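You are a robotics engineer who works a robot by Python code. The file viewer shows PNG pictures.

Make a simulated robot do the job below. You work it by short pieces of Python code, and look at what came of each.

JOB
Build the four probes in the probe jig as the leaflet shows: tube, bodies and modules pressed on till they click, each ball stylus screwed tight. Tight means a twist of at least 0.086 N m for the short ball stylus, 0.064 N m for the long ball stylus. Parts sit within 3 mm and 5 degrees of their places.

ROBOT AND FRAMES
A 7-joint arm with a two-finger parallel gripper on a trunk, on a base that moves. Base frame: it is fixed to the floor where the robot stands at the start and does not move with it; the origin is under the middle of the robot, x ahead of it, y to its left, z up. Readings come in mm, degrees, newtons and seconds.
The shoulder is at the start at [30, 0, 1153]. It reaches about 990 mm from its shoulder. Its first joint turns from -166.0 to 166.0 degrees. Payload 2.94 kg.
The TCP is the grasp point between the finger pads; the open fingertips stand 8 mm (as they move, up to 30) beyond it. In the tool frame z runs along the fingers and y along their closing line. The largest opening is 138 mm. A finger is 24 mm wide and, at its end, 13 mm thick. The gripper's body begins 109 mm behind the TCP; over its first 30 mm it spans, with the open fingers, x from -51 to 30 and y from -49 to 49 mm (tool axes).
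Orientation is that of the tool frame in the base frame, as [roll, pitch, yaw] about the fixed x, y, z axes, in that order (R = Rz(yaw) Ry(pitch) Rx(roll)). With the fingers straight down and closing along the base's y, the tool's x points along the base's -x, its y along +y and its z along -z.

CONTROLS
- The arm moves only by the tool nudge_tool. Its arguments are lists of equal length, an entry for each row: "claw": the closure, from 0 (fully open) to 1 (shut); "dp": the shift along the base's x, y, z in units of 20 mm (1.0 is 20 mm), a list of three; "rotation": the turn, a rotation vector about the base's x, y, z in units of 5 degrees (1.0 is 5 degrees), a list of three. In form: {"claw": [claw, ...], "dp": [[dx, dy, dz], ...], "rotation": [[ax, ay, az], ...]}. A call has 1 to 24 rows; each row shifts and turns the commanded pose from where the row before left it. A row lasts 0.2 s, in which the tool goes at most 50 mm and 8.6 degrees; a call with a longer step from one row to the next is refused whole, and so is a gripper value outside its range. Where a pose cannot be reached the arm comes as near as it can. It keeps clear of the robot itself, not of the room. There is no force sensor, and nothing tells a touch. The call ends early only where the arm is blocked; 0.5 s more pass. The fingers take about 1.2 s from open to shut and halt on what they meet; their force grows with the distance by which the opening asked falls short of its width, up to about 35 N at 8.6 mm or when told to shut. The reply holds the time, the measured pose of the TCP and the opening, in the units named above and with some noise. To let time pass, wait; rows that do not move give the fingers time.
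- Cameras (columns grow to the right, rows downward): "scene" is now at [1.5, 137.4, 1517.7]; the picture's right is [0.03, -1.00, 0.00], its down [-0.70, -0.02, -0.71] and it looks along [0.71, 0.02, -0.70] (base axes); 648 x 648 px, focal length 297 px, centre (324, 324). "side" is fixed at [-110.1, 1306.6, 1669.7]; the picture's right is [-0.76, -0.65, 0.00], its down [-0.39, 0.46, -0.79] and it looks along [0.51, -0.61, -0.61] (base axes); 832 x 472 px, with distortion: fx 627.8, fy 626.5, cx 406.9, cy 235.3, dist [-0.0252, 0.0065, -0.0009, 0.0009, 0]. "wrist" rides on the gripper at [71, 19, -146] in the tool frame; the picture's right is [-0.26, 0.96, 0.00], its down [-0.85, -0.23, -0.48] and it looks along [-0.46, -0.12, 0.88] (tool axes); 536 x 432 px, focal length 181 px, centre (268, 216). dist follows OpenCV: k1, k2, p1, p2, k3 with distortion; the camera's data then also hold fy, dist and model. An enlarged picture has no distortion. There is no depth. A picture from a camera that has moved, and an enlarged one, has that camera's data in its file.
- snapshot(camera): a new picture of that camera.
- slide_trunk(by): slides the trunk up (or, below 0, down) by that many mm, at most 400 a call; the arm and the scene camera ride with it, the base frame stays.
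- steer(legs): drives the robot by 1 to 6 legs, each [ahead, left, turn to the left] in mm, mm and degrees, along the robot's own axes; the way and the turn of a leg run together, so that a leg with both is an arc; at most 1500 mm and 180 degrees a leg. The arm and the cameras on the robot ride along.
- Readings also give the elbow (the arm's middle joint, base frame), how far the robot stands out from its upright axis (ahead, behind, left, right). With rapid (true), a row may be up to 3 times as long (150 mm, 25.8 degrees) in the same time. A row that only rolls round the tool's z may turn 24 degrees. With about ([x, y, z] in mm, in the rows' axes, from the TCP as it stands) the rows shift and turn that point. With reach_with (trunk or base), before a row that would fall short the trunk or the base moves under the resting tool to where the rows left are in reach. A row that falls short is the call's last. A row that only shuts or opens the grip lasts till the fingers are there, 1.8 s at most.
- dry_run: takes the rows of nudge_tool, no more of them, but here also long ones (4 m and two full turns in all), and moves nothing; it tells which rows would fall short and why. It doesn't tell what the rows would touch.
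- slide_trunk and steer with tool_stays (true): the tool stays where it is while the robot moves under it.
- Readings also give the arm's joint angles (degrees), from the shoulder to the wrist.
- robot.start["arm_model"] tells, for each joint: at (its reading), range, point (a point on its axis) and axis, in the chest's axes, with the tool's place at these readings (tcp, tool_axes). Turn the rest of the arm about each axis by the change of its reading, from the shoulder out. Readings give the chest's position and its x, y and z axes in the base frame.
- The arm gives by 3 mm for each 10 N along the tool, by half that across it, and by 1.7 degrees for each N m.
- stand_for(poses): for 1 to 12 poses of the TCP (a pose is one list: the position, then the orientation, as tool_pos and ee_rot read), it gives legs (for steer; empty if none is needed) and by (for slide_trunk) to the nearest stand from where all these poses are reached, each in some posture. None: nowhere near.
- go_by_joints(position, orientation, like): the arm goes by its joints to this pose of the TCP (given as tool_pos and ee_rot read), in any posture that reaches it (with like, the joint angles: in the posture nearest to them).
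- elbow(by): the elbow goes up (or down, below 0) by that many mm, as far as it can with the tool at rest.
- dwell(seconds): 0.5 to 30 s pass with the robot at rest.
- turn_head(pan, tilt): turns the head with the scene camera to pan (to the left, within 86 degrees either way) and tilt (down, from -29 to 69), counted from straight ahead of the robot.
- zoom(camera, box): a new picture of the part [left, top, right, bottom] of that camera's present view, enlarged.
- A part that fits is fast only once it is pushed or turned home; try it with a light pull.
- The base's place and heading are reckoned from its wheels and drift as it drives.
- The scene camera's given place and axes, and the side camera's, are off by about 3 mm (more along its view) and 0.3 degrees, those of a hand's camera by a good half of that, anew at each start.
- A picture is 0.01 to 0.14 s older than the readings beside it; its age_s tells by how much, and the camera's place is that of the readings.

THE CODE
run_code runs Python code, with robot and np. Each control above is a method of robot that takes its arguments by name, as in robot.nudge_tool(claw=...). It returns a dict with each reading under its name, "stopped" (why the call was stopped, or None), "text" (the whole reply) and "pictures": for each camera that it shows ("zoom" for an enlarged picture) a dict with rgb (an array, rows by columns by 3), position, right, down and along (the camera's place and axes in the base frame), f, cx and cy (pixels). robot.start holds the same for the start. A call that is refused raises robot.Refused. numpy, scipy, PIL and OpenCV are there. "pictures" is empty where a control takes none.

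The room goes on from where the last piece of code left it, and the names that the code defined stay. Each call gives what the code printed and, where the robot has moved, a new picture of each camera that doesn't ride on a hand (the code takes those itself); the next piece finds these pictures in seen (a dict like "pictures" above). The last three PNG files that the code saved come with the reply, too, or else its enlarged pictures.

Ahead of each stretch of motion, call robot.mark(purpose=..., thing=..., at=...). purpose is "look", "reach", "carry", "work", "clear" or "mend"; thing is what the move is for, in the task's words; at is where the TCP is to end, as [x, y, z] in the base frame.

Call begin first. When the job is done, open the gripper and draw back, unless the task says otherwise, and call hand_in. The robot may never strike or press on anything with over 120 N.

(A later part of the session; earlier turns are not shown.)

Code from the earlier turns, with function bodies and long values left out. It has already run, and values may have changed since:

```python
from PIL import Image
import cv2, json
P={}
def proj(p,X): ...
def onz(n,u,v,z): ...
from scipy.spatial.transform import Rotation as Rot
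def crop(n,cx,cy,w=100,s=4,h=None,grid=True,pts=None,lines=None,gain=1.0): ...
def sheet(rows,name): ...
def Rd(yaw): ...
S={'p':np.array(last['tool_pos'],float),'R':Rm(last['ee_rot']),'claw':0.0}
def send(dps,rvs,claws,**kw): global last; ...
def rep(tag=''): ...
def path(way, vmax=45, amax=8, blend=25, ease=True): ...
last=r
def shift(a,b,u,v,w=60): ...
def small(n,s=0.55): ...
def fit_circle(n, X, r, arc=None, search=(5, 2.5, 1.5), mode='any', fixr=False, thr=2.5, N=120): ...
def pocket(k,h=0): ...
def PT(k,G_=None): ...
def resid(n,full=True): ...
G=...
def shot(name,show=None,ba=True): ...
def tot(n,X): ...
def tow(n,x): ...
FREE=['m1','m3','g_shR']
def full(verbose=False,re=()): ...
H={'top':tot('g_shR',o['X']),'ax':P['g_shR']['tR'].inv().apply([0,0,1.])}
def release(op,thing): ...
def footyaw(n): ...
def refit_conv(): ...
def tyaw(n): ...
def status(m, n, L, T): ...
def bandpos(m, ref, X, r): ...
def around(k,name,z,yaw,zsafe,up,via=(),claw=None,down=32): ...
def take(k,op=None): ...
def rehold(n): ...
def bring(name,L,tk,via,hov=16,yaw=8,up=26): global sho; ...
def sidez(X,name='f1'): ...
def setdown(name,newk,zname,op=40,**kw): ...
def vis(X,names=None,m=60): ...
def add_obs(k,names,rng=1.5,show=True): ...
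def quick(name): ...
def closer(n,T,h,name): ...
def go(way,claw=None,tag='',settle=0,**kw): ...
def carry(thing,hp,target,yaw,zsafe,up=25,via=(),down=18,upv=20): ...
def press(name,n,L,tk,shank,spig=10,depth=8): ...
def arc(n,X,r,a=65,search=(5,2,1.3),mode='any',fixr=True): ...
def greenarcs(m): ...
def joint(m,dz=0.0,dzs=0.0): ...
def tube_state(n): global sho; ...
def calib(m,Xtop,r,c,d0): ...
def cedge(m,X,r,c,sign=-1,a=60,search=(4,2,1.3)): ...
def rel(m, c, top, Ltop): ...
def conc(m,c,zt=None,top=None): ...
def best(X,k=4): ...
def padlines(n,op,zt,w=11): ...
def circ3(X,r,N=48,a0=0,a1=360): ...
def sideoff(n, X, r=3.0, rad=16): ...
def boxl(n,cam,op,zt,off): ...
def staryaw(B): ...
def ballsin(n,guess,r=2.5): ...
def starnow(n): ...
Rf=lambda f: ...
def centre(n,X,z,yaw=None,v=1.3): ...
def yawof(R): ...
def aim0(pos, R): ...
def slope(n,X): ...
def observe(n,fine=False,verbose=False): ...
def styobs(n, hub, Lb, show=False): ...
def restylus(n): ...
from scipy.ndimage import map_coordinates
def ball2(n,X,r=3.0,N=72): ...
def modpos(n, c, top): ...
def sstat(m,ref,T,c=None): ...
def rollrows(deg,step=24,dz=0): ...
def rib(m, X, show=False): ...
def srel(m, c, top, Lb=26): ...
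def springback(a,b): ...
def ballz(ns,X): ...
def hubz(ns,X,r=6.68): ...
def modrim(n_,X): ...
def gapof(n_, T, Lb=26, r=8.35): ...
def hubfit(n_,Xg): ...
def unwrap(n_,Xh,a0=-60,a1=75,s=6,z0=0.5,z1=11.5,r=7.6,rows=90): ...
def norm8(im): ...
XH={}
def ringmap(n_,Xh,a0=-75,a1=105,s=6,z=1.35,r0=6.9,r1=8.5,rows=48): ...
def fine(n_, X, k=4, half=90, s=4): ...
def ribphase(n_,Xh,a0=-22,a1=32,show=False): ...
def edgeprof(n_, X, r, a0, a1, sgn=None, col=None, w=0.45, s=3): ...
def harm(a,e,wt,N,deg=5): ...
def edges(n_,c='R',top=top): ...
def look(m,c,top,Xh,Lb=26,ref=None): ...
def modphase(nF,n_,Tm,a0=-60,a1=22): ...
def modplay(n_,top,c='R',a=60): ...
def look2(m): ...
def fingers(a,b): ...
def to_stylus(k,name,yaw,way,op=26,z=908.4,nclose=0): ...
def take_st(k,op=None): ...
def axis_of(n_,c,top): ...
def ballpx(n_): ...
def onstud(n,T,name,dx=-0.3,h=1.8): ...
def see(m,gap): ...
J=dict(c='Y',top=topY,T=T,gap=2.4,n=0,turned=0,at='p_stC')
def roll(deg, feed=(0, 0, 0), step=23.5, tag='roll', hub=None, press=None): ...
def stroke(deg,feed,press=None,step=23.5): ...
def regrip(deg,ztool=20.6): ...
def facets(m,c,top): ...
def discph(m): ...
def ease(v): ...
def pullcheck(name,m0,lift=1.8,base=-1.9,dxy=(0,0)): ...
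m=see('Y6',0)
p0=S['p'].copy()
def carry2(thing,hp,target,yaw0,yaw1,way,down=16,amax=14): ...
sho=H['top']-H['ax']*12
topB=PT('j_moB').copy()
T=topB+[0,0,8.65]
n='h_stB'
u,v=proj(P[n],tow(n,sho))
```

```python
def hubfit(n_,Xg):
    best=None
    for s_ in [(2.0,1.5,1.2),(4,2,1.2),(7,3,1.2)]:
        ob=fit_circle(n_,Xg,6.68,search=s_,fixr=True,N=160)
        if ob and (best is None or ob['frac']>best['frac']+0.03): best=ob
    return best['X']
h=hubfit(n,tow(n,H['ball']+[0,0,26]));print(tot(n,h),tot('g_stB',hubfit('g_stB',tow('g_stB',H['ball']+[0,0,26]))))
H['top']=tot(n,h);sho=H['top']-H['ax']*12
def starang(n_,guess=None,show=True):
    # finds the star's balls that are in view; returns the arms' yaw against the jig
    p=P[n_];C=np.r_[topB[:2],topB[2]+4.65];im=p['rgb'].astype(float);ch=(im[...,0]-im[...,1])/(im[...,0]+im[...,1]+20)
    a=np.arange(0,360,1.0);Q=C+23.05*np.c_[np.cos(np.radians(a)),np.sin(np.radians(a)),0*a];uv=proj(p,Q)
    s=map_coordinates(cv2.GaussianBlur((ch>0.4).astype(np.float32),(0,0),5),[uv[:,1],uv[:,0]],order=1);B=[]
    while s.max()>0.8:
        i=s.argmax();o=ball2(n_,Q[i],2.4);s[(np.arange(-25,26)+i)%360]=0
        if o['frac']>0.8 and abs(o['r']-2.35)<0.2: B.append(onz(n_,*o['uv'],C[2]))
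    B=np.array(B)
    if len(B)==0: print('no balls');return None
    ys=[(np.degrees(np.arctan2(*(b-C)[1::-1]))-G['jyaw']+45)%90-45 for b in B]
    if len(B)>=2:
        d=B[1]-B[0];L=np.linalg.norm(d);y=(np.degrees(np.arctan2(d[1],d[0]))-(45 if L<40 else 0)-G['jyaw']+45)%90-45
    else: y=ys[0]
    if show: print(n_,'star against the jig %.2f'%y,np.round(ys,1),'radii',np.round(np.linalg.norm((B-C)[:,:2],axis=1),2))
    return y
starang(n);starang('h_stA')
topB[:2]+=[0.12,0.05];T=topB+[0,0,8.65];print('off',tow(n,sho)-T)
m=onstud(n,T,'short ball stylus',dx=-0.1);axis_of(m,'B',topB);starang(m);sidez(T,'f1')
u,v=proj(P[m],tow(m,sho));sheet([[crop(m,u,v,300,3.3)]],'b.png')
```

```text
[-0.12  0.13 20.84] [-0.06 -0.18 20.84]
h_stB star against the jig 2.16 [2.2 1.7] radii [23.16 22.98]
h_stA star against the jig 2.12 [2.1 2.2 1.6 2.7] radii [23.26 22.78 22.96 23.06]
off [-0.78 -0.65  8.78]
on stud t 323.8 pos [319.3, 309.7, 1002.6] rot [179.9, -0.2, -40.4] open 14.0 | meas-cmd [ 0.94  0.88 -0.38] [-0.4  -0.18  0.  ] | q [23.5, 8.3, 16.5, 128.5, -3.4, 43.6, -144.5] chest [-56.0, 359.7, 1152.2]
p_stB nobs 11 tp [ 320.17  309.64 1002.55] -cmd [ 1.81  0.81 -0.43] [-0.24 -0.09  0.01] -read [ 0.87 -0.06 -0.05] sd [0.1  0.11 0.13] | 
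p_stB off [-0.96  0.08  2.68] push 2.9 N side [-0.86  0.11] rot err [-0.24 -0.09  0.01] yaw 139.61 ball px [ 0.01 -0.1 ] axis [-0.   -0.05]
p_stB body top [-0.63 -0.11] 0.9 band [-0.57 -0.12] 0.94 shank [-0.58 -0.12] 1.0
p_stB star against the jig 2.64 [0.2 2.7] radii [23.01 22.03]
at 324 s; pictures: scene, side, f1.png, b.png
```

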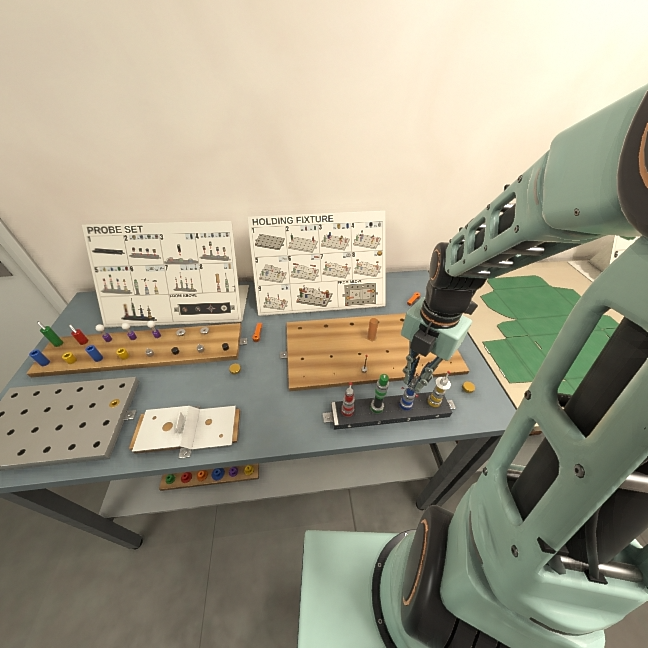

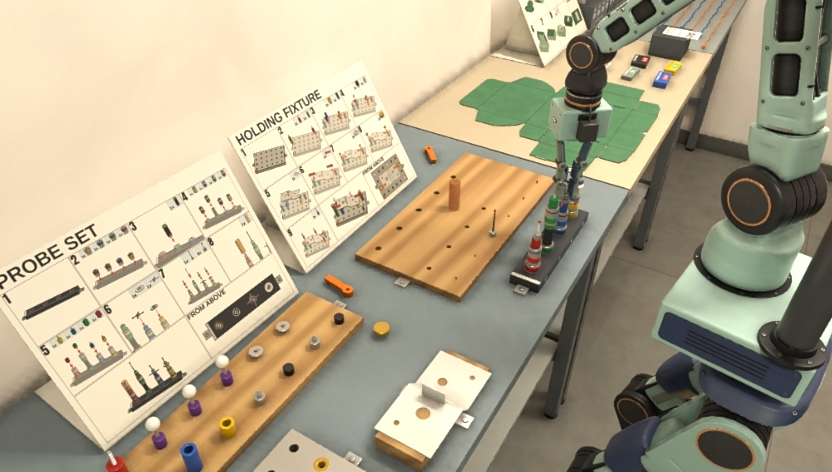

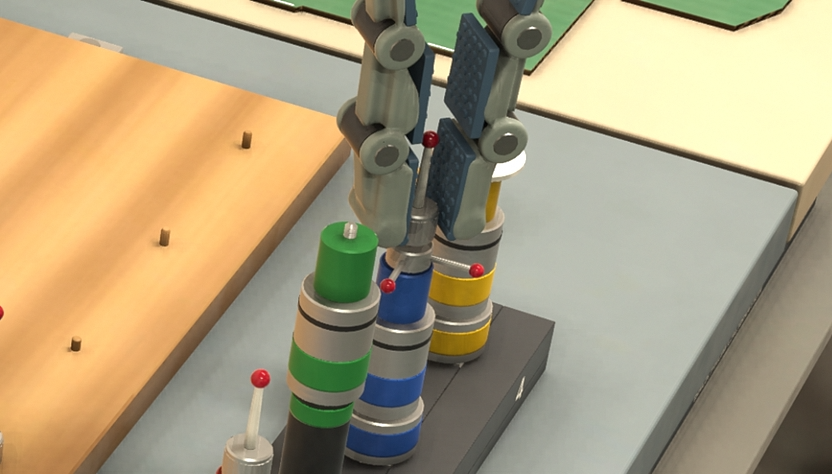

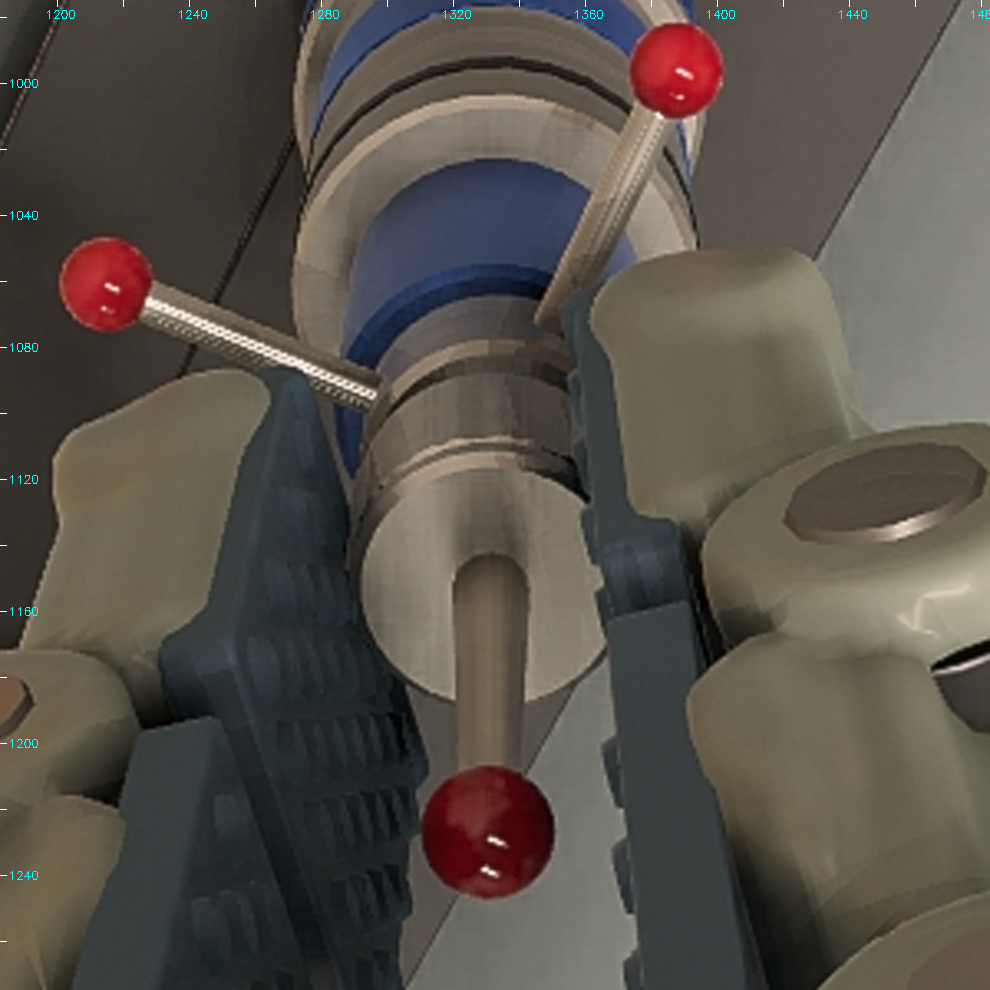

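```python
topB[:2]=pocket(3)[:2]*0.5+topB[:2]*0.5;T=topB+[0,0,8.65];print(T,pocket(3))
J=dict(c='B',top=topB,T=T,gap=2.68,n=0,turned=0,at='p_stB');J['defl']=[np.array([2.2,0.8,-1.3])]
robot.mark(purpose='work',thing='screw the short ball stylus onto the blue probe',at=(P['p_stB']['tp']-[0,0,2.7]).round(1).tolist())
stroke(322,(0.6,0,-0.9));starang(J['at'])
regrip(332);starang(J['at'])
```

```text
[320.81 309.32 967.03] [320.67 309.13 881.85]
screw t 327.2 pos [319.2, 309.7, 1002.1] rot [179.9, 0.0, -2.5] open 14.0 | meas-cmd [0.24 0.88 0.02] [-0.29 -0.09 -0.1 ] | q [-9.4, 8.6, -18.6, 128.3, 4.0, 43.6, 170.4] chest [-56.1, 359.8, 1152.2]
B1 nobs 14 tp [ 320.84  309.35 1001.8 ] -cmd [ 1.88  0.53 -0.29] [-0.23 -0.05  0.1 ] -read [ 1.64 -0.35 -0.3 ] sd [0.07 0.07 0.09] | 
   B1 hub in tool [-0.05  0.14 20.72] hub-stud [-0.04 -0.12] ball-hub [0.34 0.03] tp [ 320.84  309.35 1001.8 ] defl [ 1.88  0.53 -0.29] yaw 177.7 err 0.10 ribs 2.3 room 10.3 j7 170.4
       body 8.00 (15) | shank 7.80 (17) | body top 7.84 (14) | lean [ 0.14 -0.02]
   sank 0.75, gap by pitch 2.05, turned 322
B1 star against the jig 2.05 [1.5 1.5] radii [23.21 22.76]
open t 327.7 pos [320.7, 309.5, 998.1] rot [179.9, 0.0, -2.4] open 22.0 | meas-cmd [ 1.74  0.68 -3.98] [-0.29 -0.09  0.  ] | q [-9.4, 8.8, -18.5, 128.6, 4.0, 43.1, 170.2] chest [-55.7, 359.7, 1152.0]
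B1o nobs 14 tp [320.75 309.56 999.31] -cmd [ 1.79  0.74 -2.77] [-0.25 -0.09  0.11] -read [0.05 0.06 1.21] sd [0.07 0.07 0.09] | 
   B1o hub in tool [-0.26  0.34 18.23] hub-stud [-0.34 -0.1 ] ball-hub [ 0.25 -0.06] tp [320.75 309.56 999.31] defl [ 1.79  0.74 -2.77] yaw 177.7 err 0.11 ribs 3.5 room 9.2 j7 170.2
       body 7.98 (16) | shank 8.15 (19) | body top 7.07 (24) | lean [ 0.09 -0.05]
back t 331.5 pos [320.6, 310.1, 1002.5] rot [179.9, 0.0, -30.2] open 22.0 | meas-cmd [ 1.99  1.58 -0.48] [-0.28 -0.04  0.2 ] | q [22.7, 8.5, 15.8, 128.3, -3.5, 43.6, -154.4] chest [-55.9, 359.7, 1152.2]
B1b nobs 11 tp [ 320.75  309.92 1001.96] -cmd [ 2.14  1.4  -1.03] [-0.36  0.04  0.13] -read [ 0.15 -0.18 -0.54] sd [0.09 0.1  0.12] | 
   B1b hub in tool [ 0.13  0.54 20.88] hub-stud [-0.27  0.  ] ball-hub [ 0.22 -0.08] tp [ 320.75  309.92 1001.96] defl [ 2.14  1.4  -1.03] yaw 149.7 err 0.13 ribs 4.8 room 10.0 j7 -154.4
       body 7.84 (14) | shank 8.00 (14) | body top 7.56 (16) | lean [ 0.07 -0.07]
grip t 332.2 pos [320.6, 310.1, 1002.4] rot [179.9, 0.0, -30.1] open 14.5 | meas-cmd [ 1.99  1.58 -0.58] [-0.28 -0.04  0.3 ] | q [22.7, 8.5, 15.8, 128.3, -3.5, 43.6, -154.5] chest [-55.9, 359.7, 1152.2]
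B1g nobs 11 tp [ 320.72  309.95 1001.85] -cmd [ 2.11  1.43 -1.13] [-0.35  0.04  0.26] -read [ 0.12 -0.15 -0.55] sd [0.09 0.1  0.12] | 
   B1g hub in tool [ 0.2   0.11 20.77] hub-stud [-0.02  0.37] ball-hub [0.3  0.05] tp [ 320.72  309.95 1001.85] defl [ 2.11  1.43 -1.13] yaw 149.9 err 0.26 ribs 5.5 room 9.4 j7 -154.5
       body 7.60 (16) | shank 8.21 (19) | body top 8.00 (20) | lean [ 0.11 -0.01]
B1g star against the jig 1.99 [1.9 2.8] radii [22.65 22.92]
at 332 s; pictures: scene, side, b.png
```

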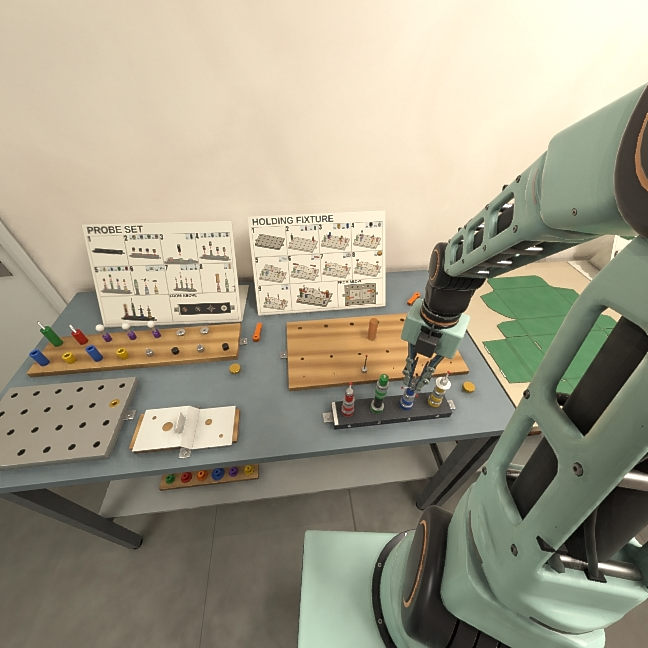

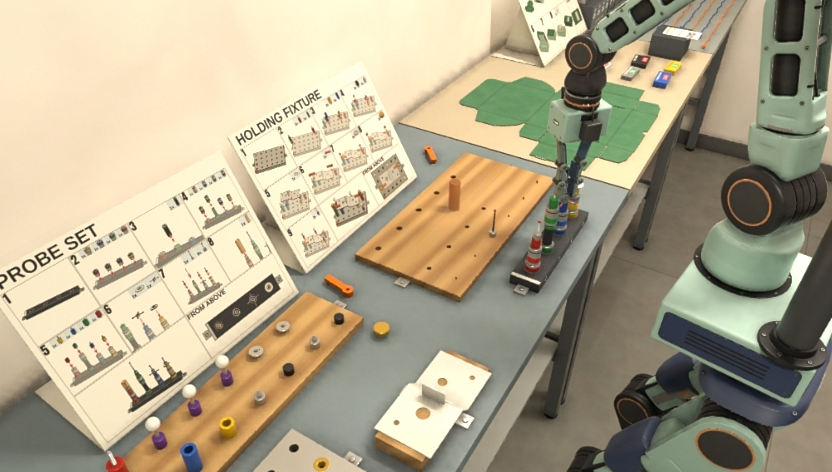

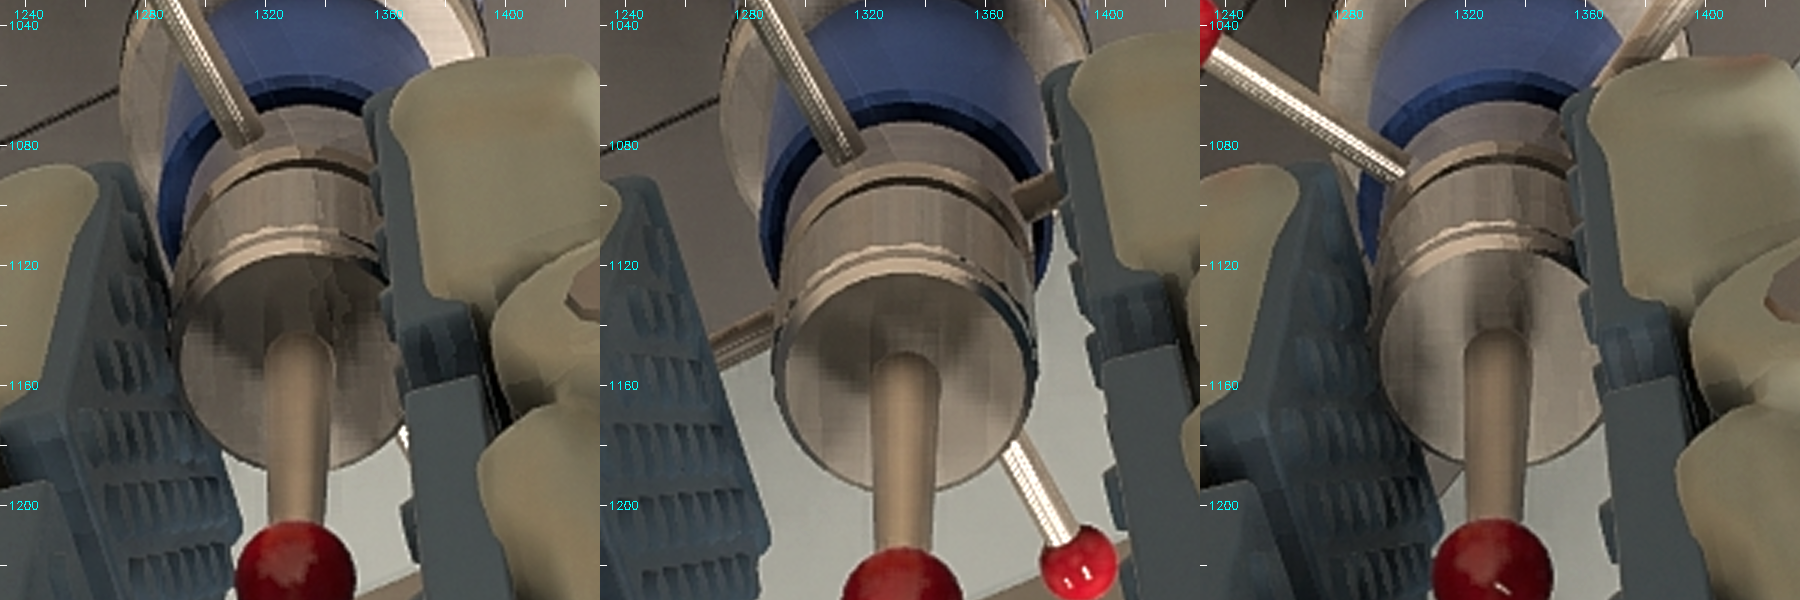

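```python
import inspect
robot.mark(purpose='work',thing='screw the short ball stylus onto the blue probe',at=[320.8,309.3,1000.5])
print(last['joint angles'])
stroke(318,(0,0,-0.7));starang(J['at'])
regrip(318);starang(J['at'])
```

```text
[22.7, 8.5, 15.8, 128.3, -3.5, 43.6, -154.5]
screw t 335.6 pos [320.2, 309.0, 1001.0] rot [-180.0, -0.2, 11.9] open 14.5 | meas-cmd [ 1.59  0.48 -1.28] [-0.15 -0.29  0.3 ] | q [-9.1, 8.5, -18.3, 128.5, 4.0, 43.3, 156.0] chest [-55.8, 359.7, 1152.2]
B2 nobs 12 tp [ 320.98  309.32 1001.33] -cmd [ 2.36  0.8  -0.95] [-0.17 -0.23  0.38] -read [0.78 0.32 0.33] sd [0.07 0.06 0.08] | 
   B2 hub in tool [ 0.24  0.11 20.87] hub-stud [ 0.48 -0.05] ball-hub [0.35 0.15] tp [ 320.98  309.32 1001.33] defl [ 2.36  0.8  -0.95] yaw -168.0 err 0.38 ribs 4.5 room 7.5 j7 156.0
       body 5.56 (17) | shank 6.22 (14) | body top 6.29 (19) | lean [0.18 0.11]
   sank 0.52, gap by pitch 1.44, turned 640
B2 star against the jig 0.20 [0.8 0.3] radii [23.03 23.29]
open t 336.1 pos [320.2, 309.1, 1000.9] rot [-180.0, -0.2, 12.0] open 21.8 | meas-cmd [ 1.59  0.58 -1.38] [-0.15 -0.29  0.4 ] | q [-9.1, 8.5, -18.2, 128.5, 4.0, 43.2, 156.0] chest [-55.8, 359.7, 1152.2]
B2o nobs 13 tp [ 320.95  309.46 1001.23] -cmd [ 2.34  0.94 -1.05] [-0.2  -0.27  0.37] -read [0.75 0.36 0.33] sd [0.07 0.06 0.07] | 
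   B2o hub in tool [-0.07  0.47 20.77] hub-stud [ 0.23 -0.34] ball-hub [0.27 0.05] tp [ 320.95  309.46 1001.23] defl [ 2.34  0.94 -1.05] yaw -168.0 err 0.37 ribs 5.5 room 6.5 j7 156.0
       body 6.34 (16) | shank 6.57 (21) | body top 6.27 (19) | lean [0.12 0.04]
back t 339.6 pos [319.8, 308.9, 1001.4] rot [180.0, -0.2, -30.2] open 21.8 | meas-cmd [ 1.16  0.68 -0.83] [-0.29 -0.26  0.2 ] | q [21.7, 8.3, 14.6, 128.6, -3.2, 43.2, -154.9] chest [-56.1, 359.8, 1152.2]
B2b nobs 11 tp [ 320.26  309.62 1001.37] -cmd [ 1.62  1.4  -0.86] [-0.33 -0.2   0.25] -read [ 0.46  0.72 -0.03] sd [0.09 0.1  0.12] | 
   B2b hub in tool [ 0.86 -0.02 20.9 ] hub-stud [ 0.24 -0.16] ball-hub [ 0.28 -0.06] tp [ 320.26  309.62 1001.37] defl [ 1.62  1.4  -0.86] yaw 149.8 err 0.25 ribs 8.7 room 6.1 j7 -154.9
       body 6.15 (13) | shank 6.62 (17) | body top 6.41 (21) | lean [ 0.06 -0.08]
centre t 340.2 pos [322.0, 310.0, 1001.4] rot [180.0, -0.1, -30.4] open 21.8 | meas-cmd [ 2.65  2.02 -0.57] [-0.24 -0.18  0.  ] | q [21.6, 8.5, 14.6, 128.4, -3.2, 43.3, -154.6] chest [-55.8, 359.7, 1152.2]
grip t 341.0 pos [321.9, 309.9, 1001.3] rot [180.0, -0.1, -30.4] open 14.3 | meas-cmd [ 2.55  1.92 -0.67] [-0.24 -0.18  0.  ] | q [21.6, 8.5, 14.6, 128.4, -3.2, 43.3, -154.6] chest [-55.9, 359.7, 1152.2]
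B2g nobs 11 tp [ 321.71  309.36 1001.08] -cmd [ 2.36  1.37 -0.89] [-0.32 -0.17 -0.04] -read [-0.19 -0.54 -0.22] sd [0.09 0.1  0.11] | 
   B2g hub in tool [-0.42  0.08 20.62] hub-stud [0.52 0.13] ball-hub [0.36 0.21] tp [ 321.71  309.36 1001.08] defl [ 2.36  1.37 -0.89] yaw 149.6 err -0.04 ribs 7.7 room 6.9 j7 -154.6
       body 6.22 (14) | shank 6.93 (18) | body top 6.82 (22) | lean [ 0.11 -0.01]
B2g star against the jig 0.39 [1.3 0.9] radii [22.77 23.32]
at 341 s; pictures: scene, side, b.png
```

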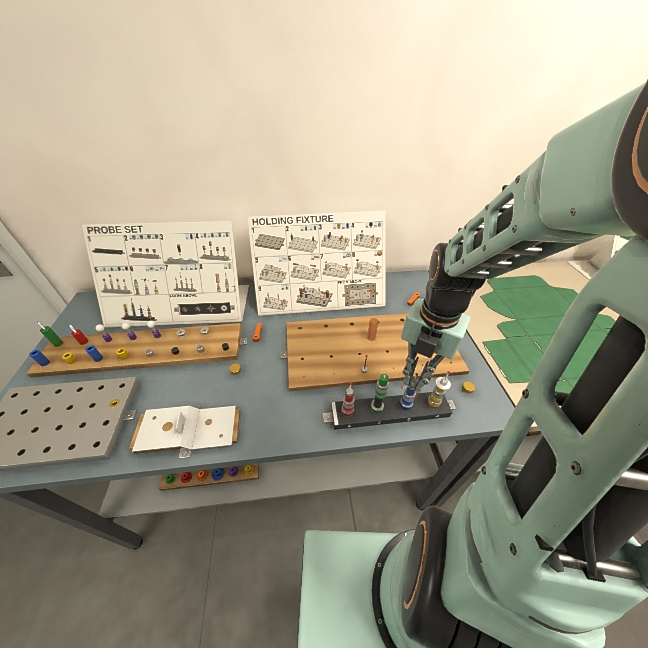

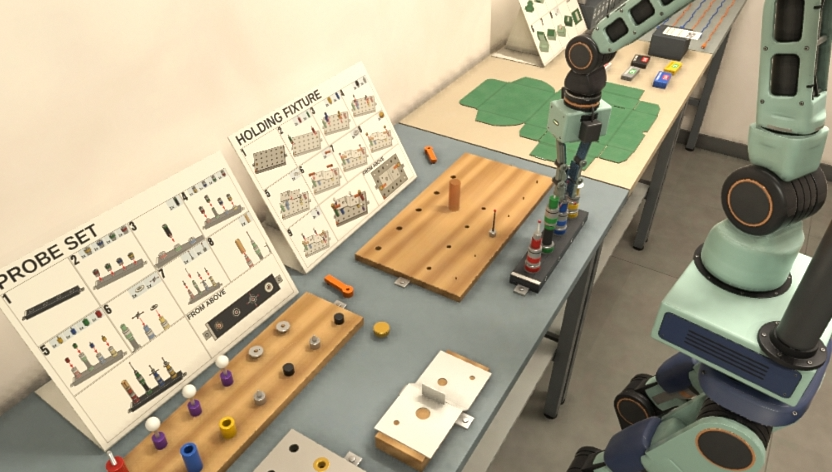

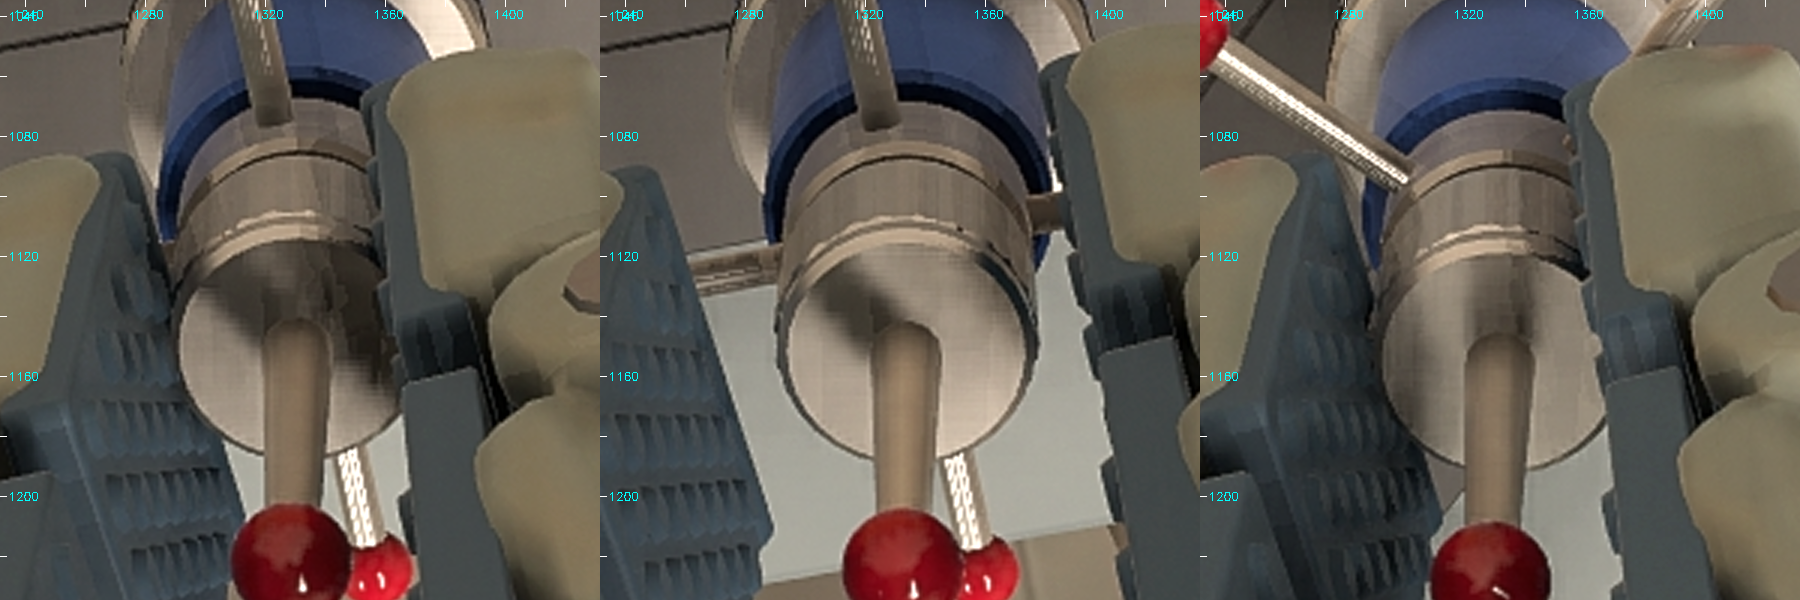

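```python
stroke(320,(-0.1,0,-0.7));starang(J['at'])
regrip(320);starang(J['at'])
```

```text
screw t 344.4 pos [319.0, 308.8, 1000.2] rot [179.9, 0.0, 9.6] open 14.3 | meas-cmd [-0.34  0.54 -1.07] [-0.29 -0.11  0.  ] | q [-10.3, 8.7, -19.5, 128.5, 4.3, 43.2, 158.2] chest [-56.0, 359.7, 1152.2]
B3 nobs 12 tp [ 321.15  309.56 1000.64] -cmd [ 1.81  1.3  -0.63] [-0.26 -0.18 -0.03] -read [2.15 0.76 0.44] sd [0.07 0.06 0.08] | 
   B3 hub in tool [-0.61  0.09 20.79] hub-stud [-0.22  0.02] ball-hub [0.16 0.1 ] tp [ 321.15  309.56 1000.64] defl [ 1.81  1.3  -0.63] yaw -170.4 err -0.03 ribs 7.7 room 1.8 j7 158.2
       body 6.89 (13) | shank 5.79 (18) | body top 5.71 (30) | lean [0.09 0.13]
   sank 0.44, gap by pitch 0.81, turned 960
B3 star against the jig -0.05 [ 0.5 -0.6] radii [22.8  22.78]
open t 345.0 pos [319.1, 308.9, 1000.2] rot [179.8, 0.0, 9.6] open 22.0 | meas-cmd [-0.24  0.64 -1.07] [-0.39 -0.12  0.  ] | q [-10.3, 8.7, -19.5, 128.5, 4.2, 43.2, 158.2] chest [-55.8, 359.8, 1152.2]
B3o nobs 12 tp [ 321.16  309.63 1000.64] -cmd [ 1.82  1.37 -0.63] [-0.27 -0.2   0.04] -read [2.06 0.73 0.44] sd [0.07 0.06 0.07] | 
   B3o hub in tool [-0.51  0.76 20.8 ] hub-stud [ 0.   -0.55] ball-hub [ 0.19 -0.05] tp [ 321.16  309.63 1000.64] defl [ 1.82  1.37 -0.63] yaw -170.4 err 0.04 ribs 8.1 room 1.5 j7 158.2
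       body 6.30 (16) | shank 5.51 (12) | body top 6.24 (41) | lean [0.12 0.05]
back t 348.5 pos [319.3, 309.0, 1000.2] rot [-179.8, -0.1, -30.0] open 22.0 | meas-cmd [ 0.47  0.88 -1.3 ] [-0.07 -0.28  0.4 ] | q [21.6, 8.5, 14.4, 128.4, -3.0, 43.2, -155.4] chest [-55.7, 359.7, 1152.2]
B3b nobs 11 tp [ 321.42  309.74 1000.39] -cmd [ 2.59  1.62 -1.11] [-0.15 -0.17  0.41] -read [2.12 0.74 0.19] sd [0.1  0.1  0.12] | 
   B3b hub in tool [-0.14  1.05 20.55] hub-stud [-0.01 -0.4 ] ball-hub [ 0.21 -0.15] tp [ 321.42  309.74 1000.39] defl [ 2.59  1.62 -1.11] yaw 150.0 err 0.41 ribs 12.9 room 2.1 j7 -155.4
       body 6.85 (17) | shank 6.33 (17) | body top 7.25 (16) | lean [ 0.04 -0.08]
centre t 348.9 pos [321.7, 308.5, 1001.1] rot [-179.9, -0.1, -30.1] open 22.0 | meas-cmd [ 3.36  0.98 -0.44] [-0.15 -0.23  0.3 ] | q [21.7, 8.5, 14.3, 128.5, -2.9, 43.2, -155.4] chest [-55.9, 359.7, 1152.2]
grip t 349.7 pos [321.7, 308.5, 1001.0] rot [-180.0, -0.1, -30.1] open 14.4 | meas-cmd [ 3.36  0.98 -0.54] [-0.24 -0.18  0.3 ] | q [21.7, 8.5, 14.3, 128.4, -2.9, 43.2, -155.4] chest [-55.9, 359.7, 1152.2]
B3g nobs 11 tp [ 321.26  308.7  1000.69] -cmd [ 2.92  1.18 -0.85] [-0.14 -0.17  0.26] -read [-0.44  0.2  -0.31] sd [0.09 0.1  0.12] | 
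   B3g hub in tool [-0.49  0.11 20.85] hub-stud [ 0.   -0.45] ball-hub [ 0.26 -0.13] tp [ 321.26  308.7  1000.69] defl [ 2.92  1.18 -0.85] yaw 149.9 err 0.26 ribs 12.1 room 2.7 j7 -155.4
       body 6.53 (15) | shank 6.63 (19) | body top 7.02 (25) | lean [ 0.08 -0.06]
B3g star against the jig -0.01 [-0.1 -0.7] radii [23.25 22.94]
at 350 s; pictures: scene, side, b.png
```

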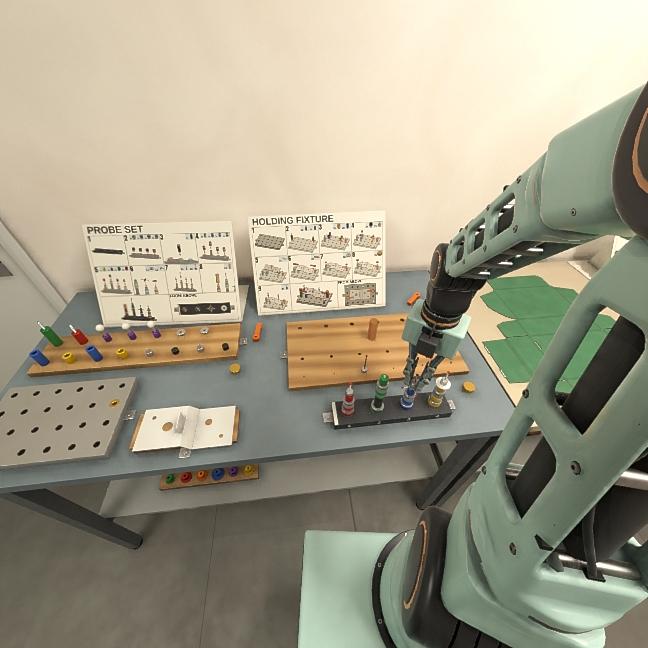

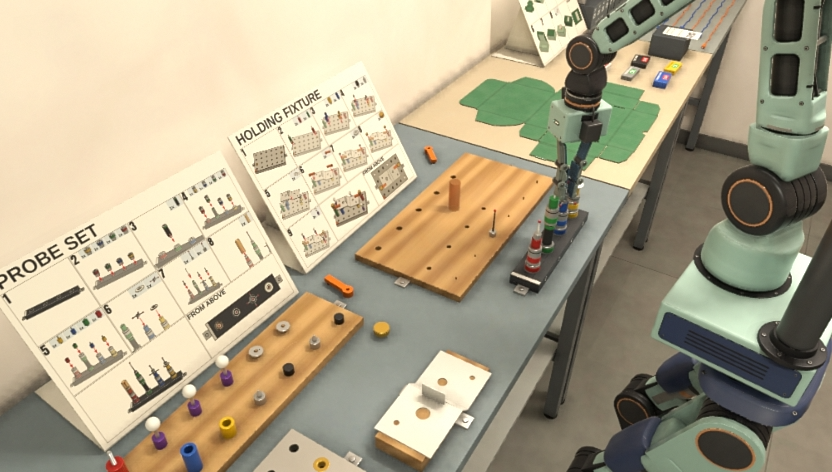

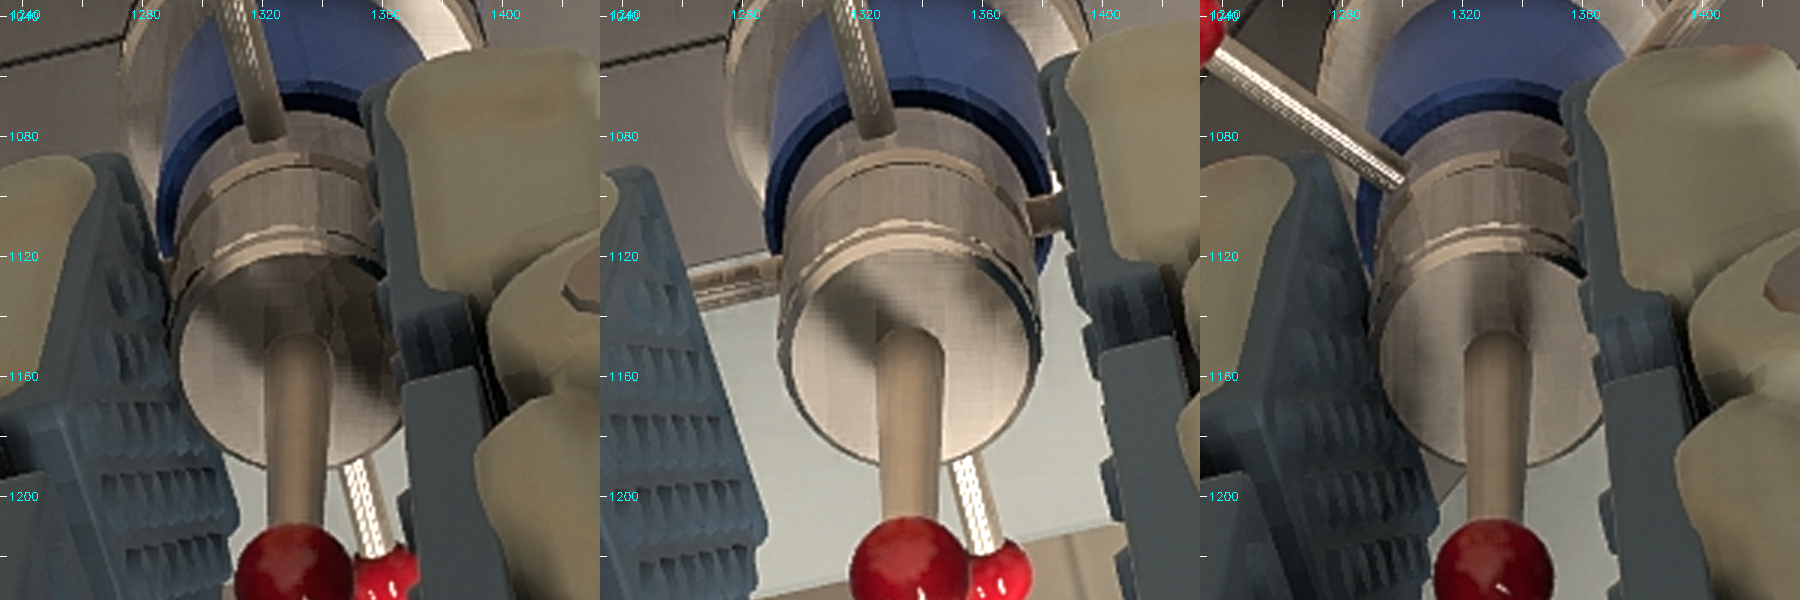

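```python
stroke(322,(0,0.3,-0.7));starang(J['at'])
m=J['at'];u,v=proj(P[m],XH[m]);sheet([[crop(q,u,v-20,200,3,gain=1.1) for q in ['B2','B3',m]]],'b.png')
```

```text
screw t 353.3 pos [321.4, 309.9, 1000.5] rot [180.0, -0.1, 7.5] open 14.4 | meas-cmd [ 2.97  1.78 -0.35] [-0.18 -0.19 -0.1 ] | q [-10.7, 8.7, -19.9, 128.6, 4.3, 43.0, 160.2] chest [-55.9, 359.7, 1152.2]
B4 nobs 14 tp [ 320.81  309.58 1000.22] -cmd [ 2.38  1.46 -0.63] [-0.29 -0.25 -0.03] -read [-0.59 -0.32 -0.28] sd [0.07 0.06 0.07] | 
   B4 hub in tool [-0.58  0.08 21.  ] hub-stud [-0.51  0.07] ball-hub [0.21 0.12] tp [ 320.81  309.58 1000.22] defl [ 2.38  1.46 -0.63] yaw -172.4 err -0.03 ribs 12.4 room 10.2 j7 160.2
       body 6.93 (13) | shank 7.40 (11) | body top 5.04 (30) | lean [-0.03  0.11]
   sank 0.47, gap by pitch 0.19, turned 1282
B4 star against the jig -0.47 [ 0.3 -1.8] radii [22.53 22.74]
at 353 s; pictures: scene, side, b.png
```

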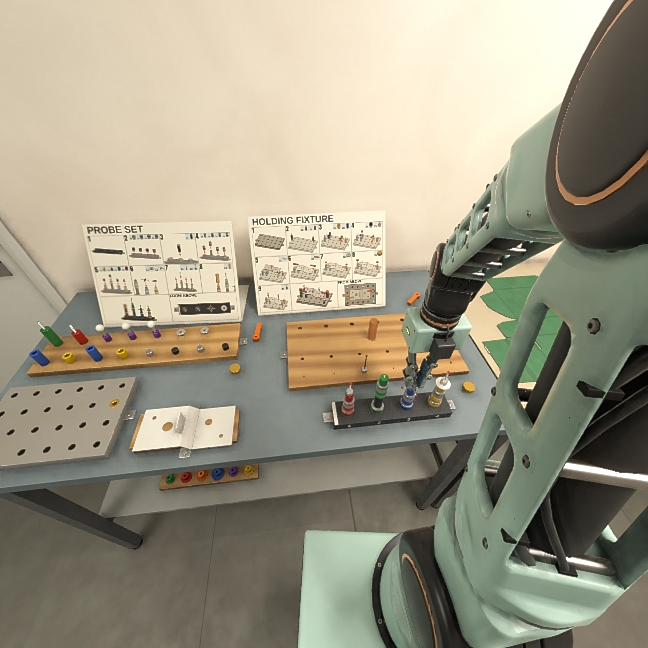

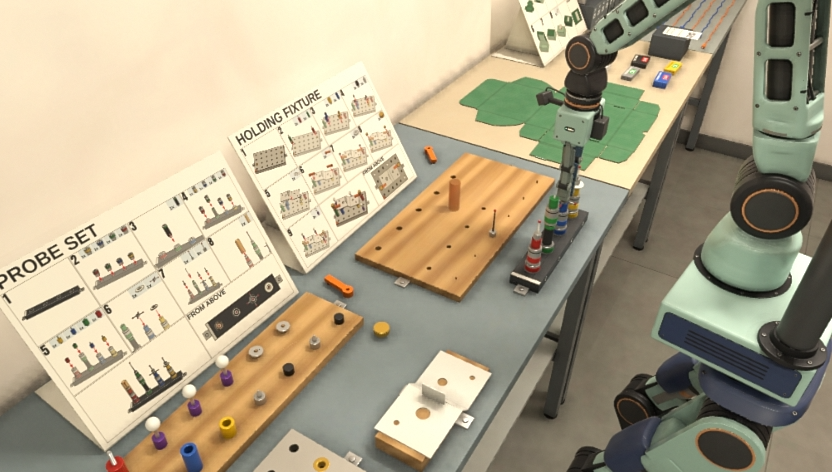

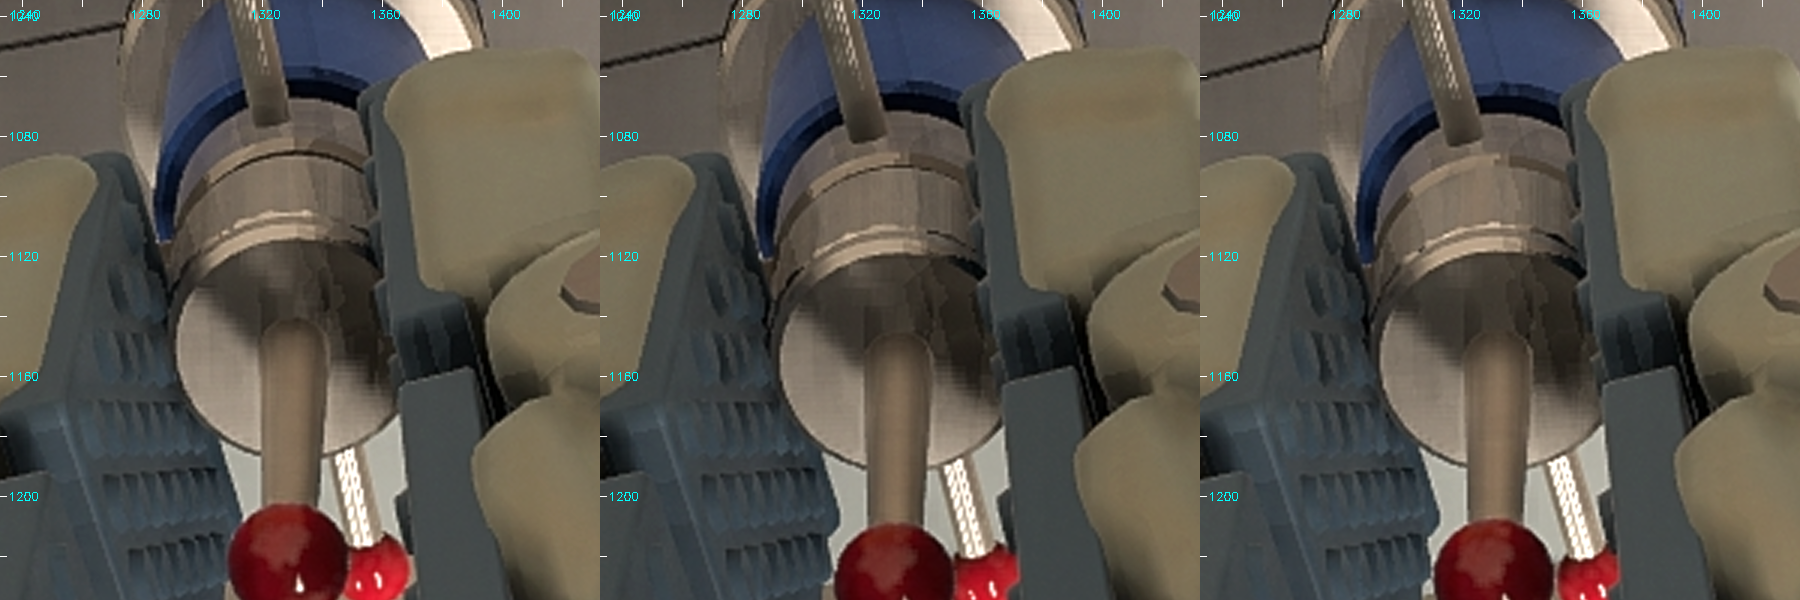

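```python
regrip(322);starang(J['at'])
```

```text
open t 353.8 pos [321.4, 310.0, 1000.4] rot [180.0, -0.1, 7.5] open 21.9 | meas-cmd [ 2.97  1.88 -0.45] [-0.18 -0.19 -0.1 ] | q [-10.7, 8.7, -19.9, 128.6, 4.3, 43.1, 160.2] chest [-55.9, 359.7, 1152.2]
B4o nobs 14 tp [ 320.83  309.63 1000.14] -cmd [ 2.4   1.51 -0.71] [-0.29 -0.21 -0.06] -read [-0.57 -0.37 -0.26] sd [0.07 0.06 0.07] | w2(1.5,-0.0)
   B4o hub in tool [-0.11  0.73 20.93] hub-stud [ 0.05 -0.46] ball-hub [ 0.25 -0.08] tp [ 320.83  309.63 1000.14] defl [ 2.4   1.51 -0.71] yaw -172.5 err -0.06 ribs 12.7 room 9.8 j7 160.2
       body 6.80 (12) | shank 6.35 (18) | body top 6.05 (31) | lean [0.12 0.01]
back t 357.3 pos [321.6, 309.9, 1000.4] rot [179.8, 0.1, -29.9] open 21.9 | meas-cmd [ 2.9   2.05 -0.41] [-0.31  0.1   0.51] | q [21.4, 8.8, 14.4, 128.3, -3.3, 43.4, -155.1] chest [-55.9, 359.8, 1152.2]
B4b nobs 11 tp [ 320.9   309.63 1000.12] -cmd [ 2.21  1.79 -0.69] [-0.33  0.13  0.52] -read [-0.7  -0.27 -0.28] sd [0.09 0.1  0.11] | 
   B4b hub in tool [ 0.39  0.4  20.91] hub-stud [ 0.15 -0.28] ball-hub [ 0.24 -0.16] tp [ 320.9   309.63 1000.12] defl [ 2.21  1.79 -0.69] yaw 150.1 err 0.52 ribs 3.8 room 11.4 j7 -155.1
       body 6.91 (15) | shank 6.48 (18) | body top 7.05 (19) | lean [ 0.06 -0.08]
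grip t 358.0 pos [321.5, 309.9, 1000.3] rot [179.8, 0.2, -30.2] open 14.5 | meas-cmd [ 2.8   2.05 -0.51] [-0.26  0.18  0.21] | q [21.3, 8.7, 14.3, 128.3, -3.3, 43.4, -154.6] chest [-55.9, 359.7, 1152.2]
B4g nobs 11 tp [320.92 309.51 999.95] -cmd [ 2.23  1.67 -0.86] [-0.32  0.13  0.09] -read [-0.58 -0.39 -0.35] sd [0.09 0.1  0.12] | 
   B4g hub in tool [ 0.26  0.11 20.74] hub-stud [ 0.2  -0.09] ball-hub [ 0.35 -0.02] tp [320.92 309.51 999.95] defl [ 2.23  1.67 -0.86] yaw 149.7 err 0.09 ribs 3.3 room 11.4 j7 -154.6
       body 6.59 (15) | shank 6.67 (18) | body top 6.27 (22) | lean [ 0.07 -0.04]
B4g star against the jig -0.32 [ 0.1 -0.4] radii [23.03 23.14]
at 358 s; pictures: scene, side, b.png
```

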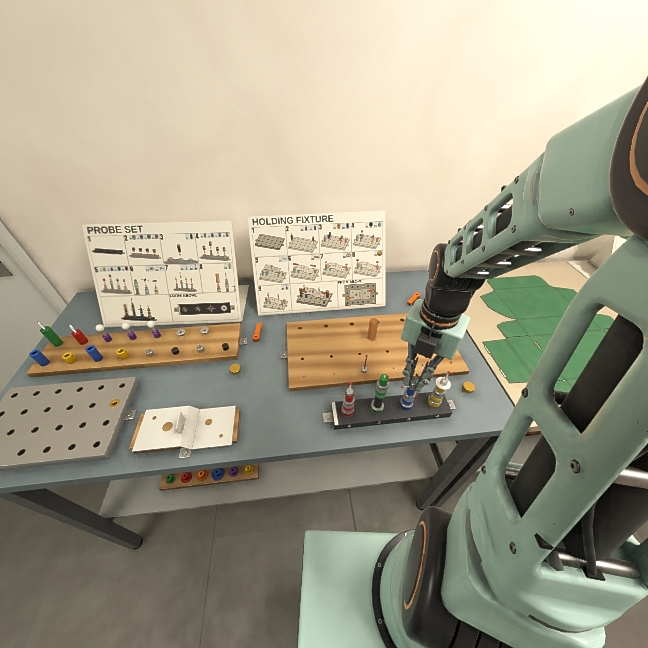

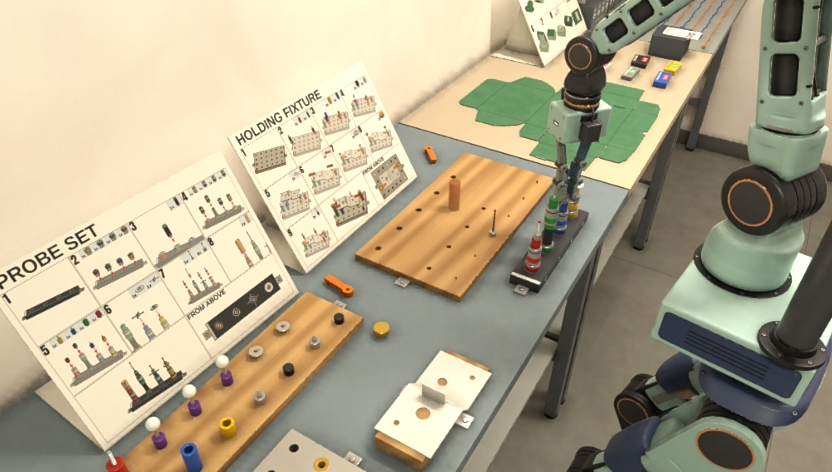

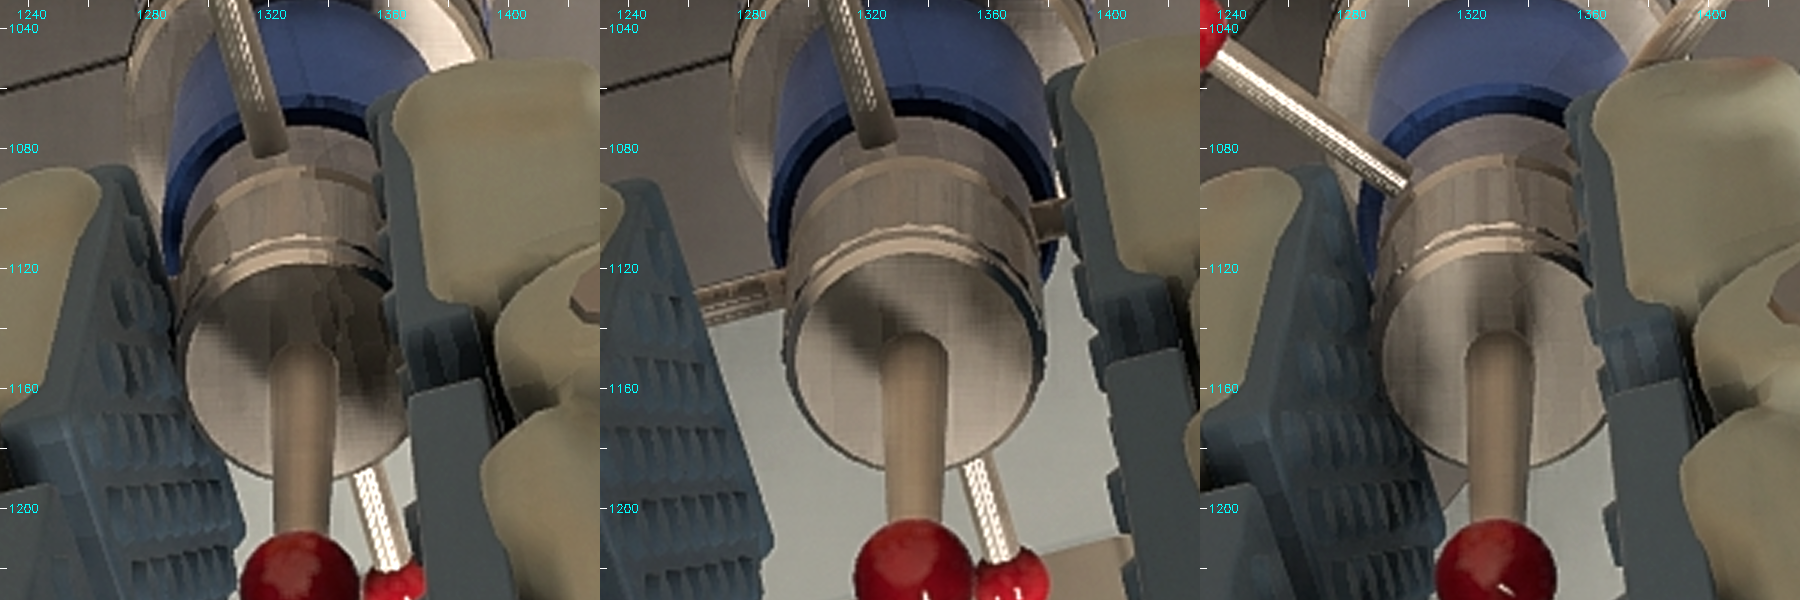

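```python
robot.mark(purpose='work',thing='screw the short ball stylus tight on the blue probe',at=[320.8,309.3,999.5])
stroke(175,(-0.1,-0.1,-0.6),press=((-0.45,0.06,-8.6),0.0,0.45));starang(J['at'])
m=J['at'];u,v=proj(P[m],XH[m]);sheet([[crop(q,u,v-20,300,2,gain=1.1) for q in ['B4g',m]]],'b.png')
```

```text
refused: row 2 steps farther than a row can; nothing moved
screw t 360.2 pos [321.7, 309.7, 1000.0] rot [179.8, -0.2, 155.1] open 14.5 | meas-cmd [3.55 1.89 8.39] [0.08 0.01 0.5 ] | q [2.4, 8.9, -6.3, 128.0, 1.8, 43.2, 14.8] chest [-57.9, 359.1, 1154.6]
B5 nobs 16 tp [321.5  308.92 999.43] -cmd [3.35 1.11 7.82] [ 0.1  -0.05  0.62] -read [-0.2  -0.78 -0.57] sd [0.05 0.05 0.1 ] | 
   B5 hub in tool [ 0.26  0.11 20.4 ] hub-stud [ 0.47 -0.09] ball-hub [-0.02 -0.01] tp [321.5  308.92 999.43] defl [3.35 1.11 7.82] yaw -24.8 err 0.62 ribs 1.8 room 3.4 j7 14.8
       body 6.79 (14) | shank 6.12 (18) | body top 6.77 (20) | lean [0.01 0.1 ]
   sank 0.52, gap by pitch -0.15, turned 1457
B5 star against the jig -1.90 [-1.9 -2.3] radii [22.83 23.  ]
at 360 s; pictures: scene, side, b.png
```

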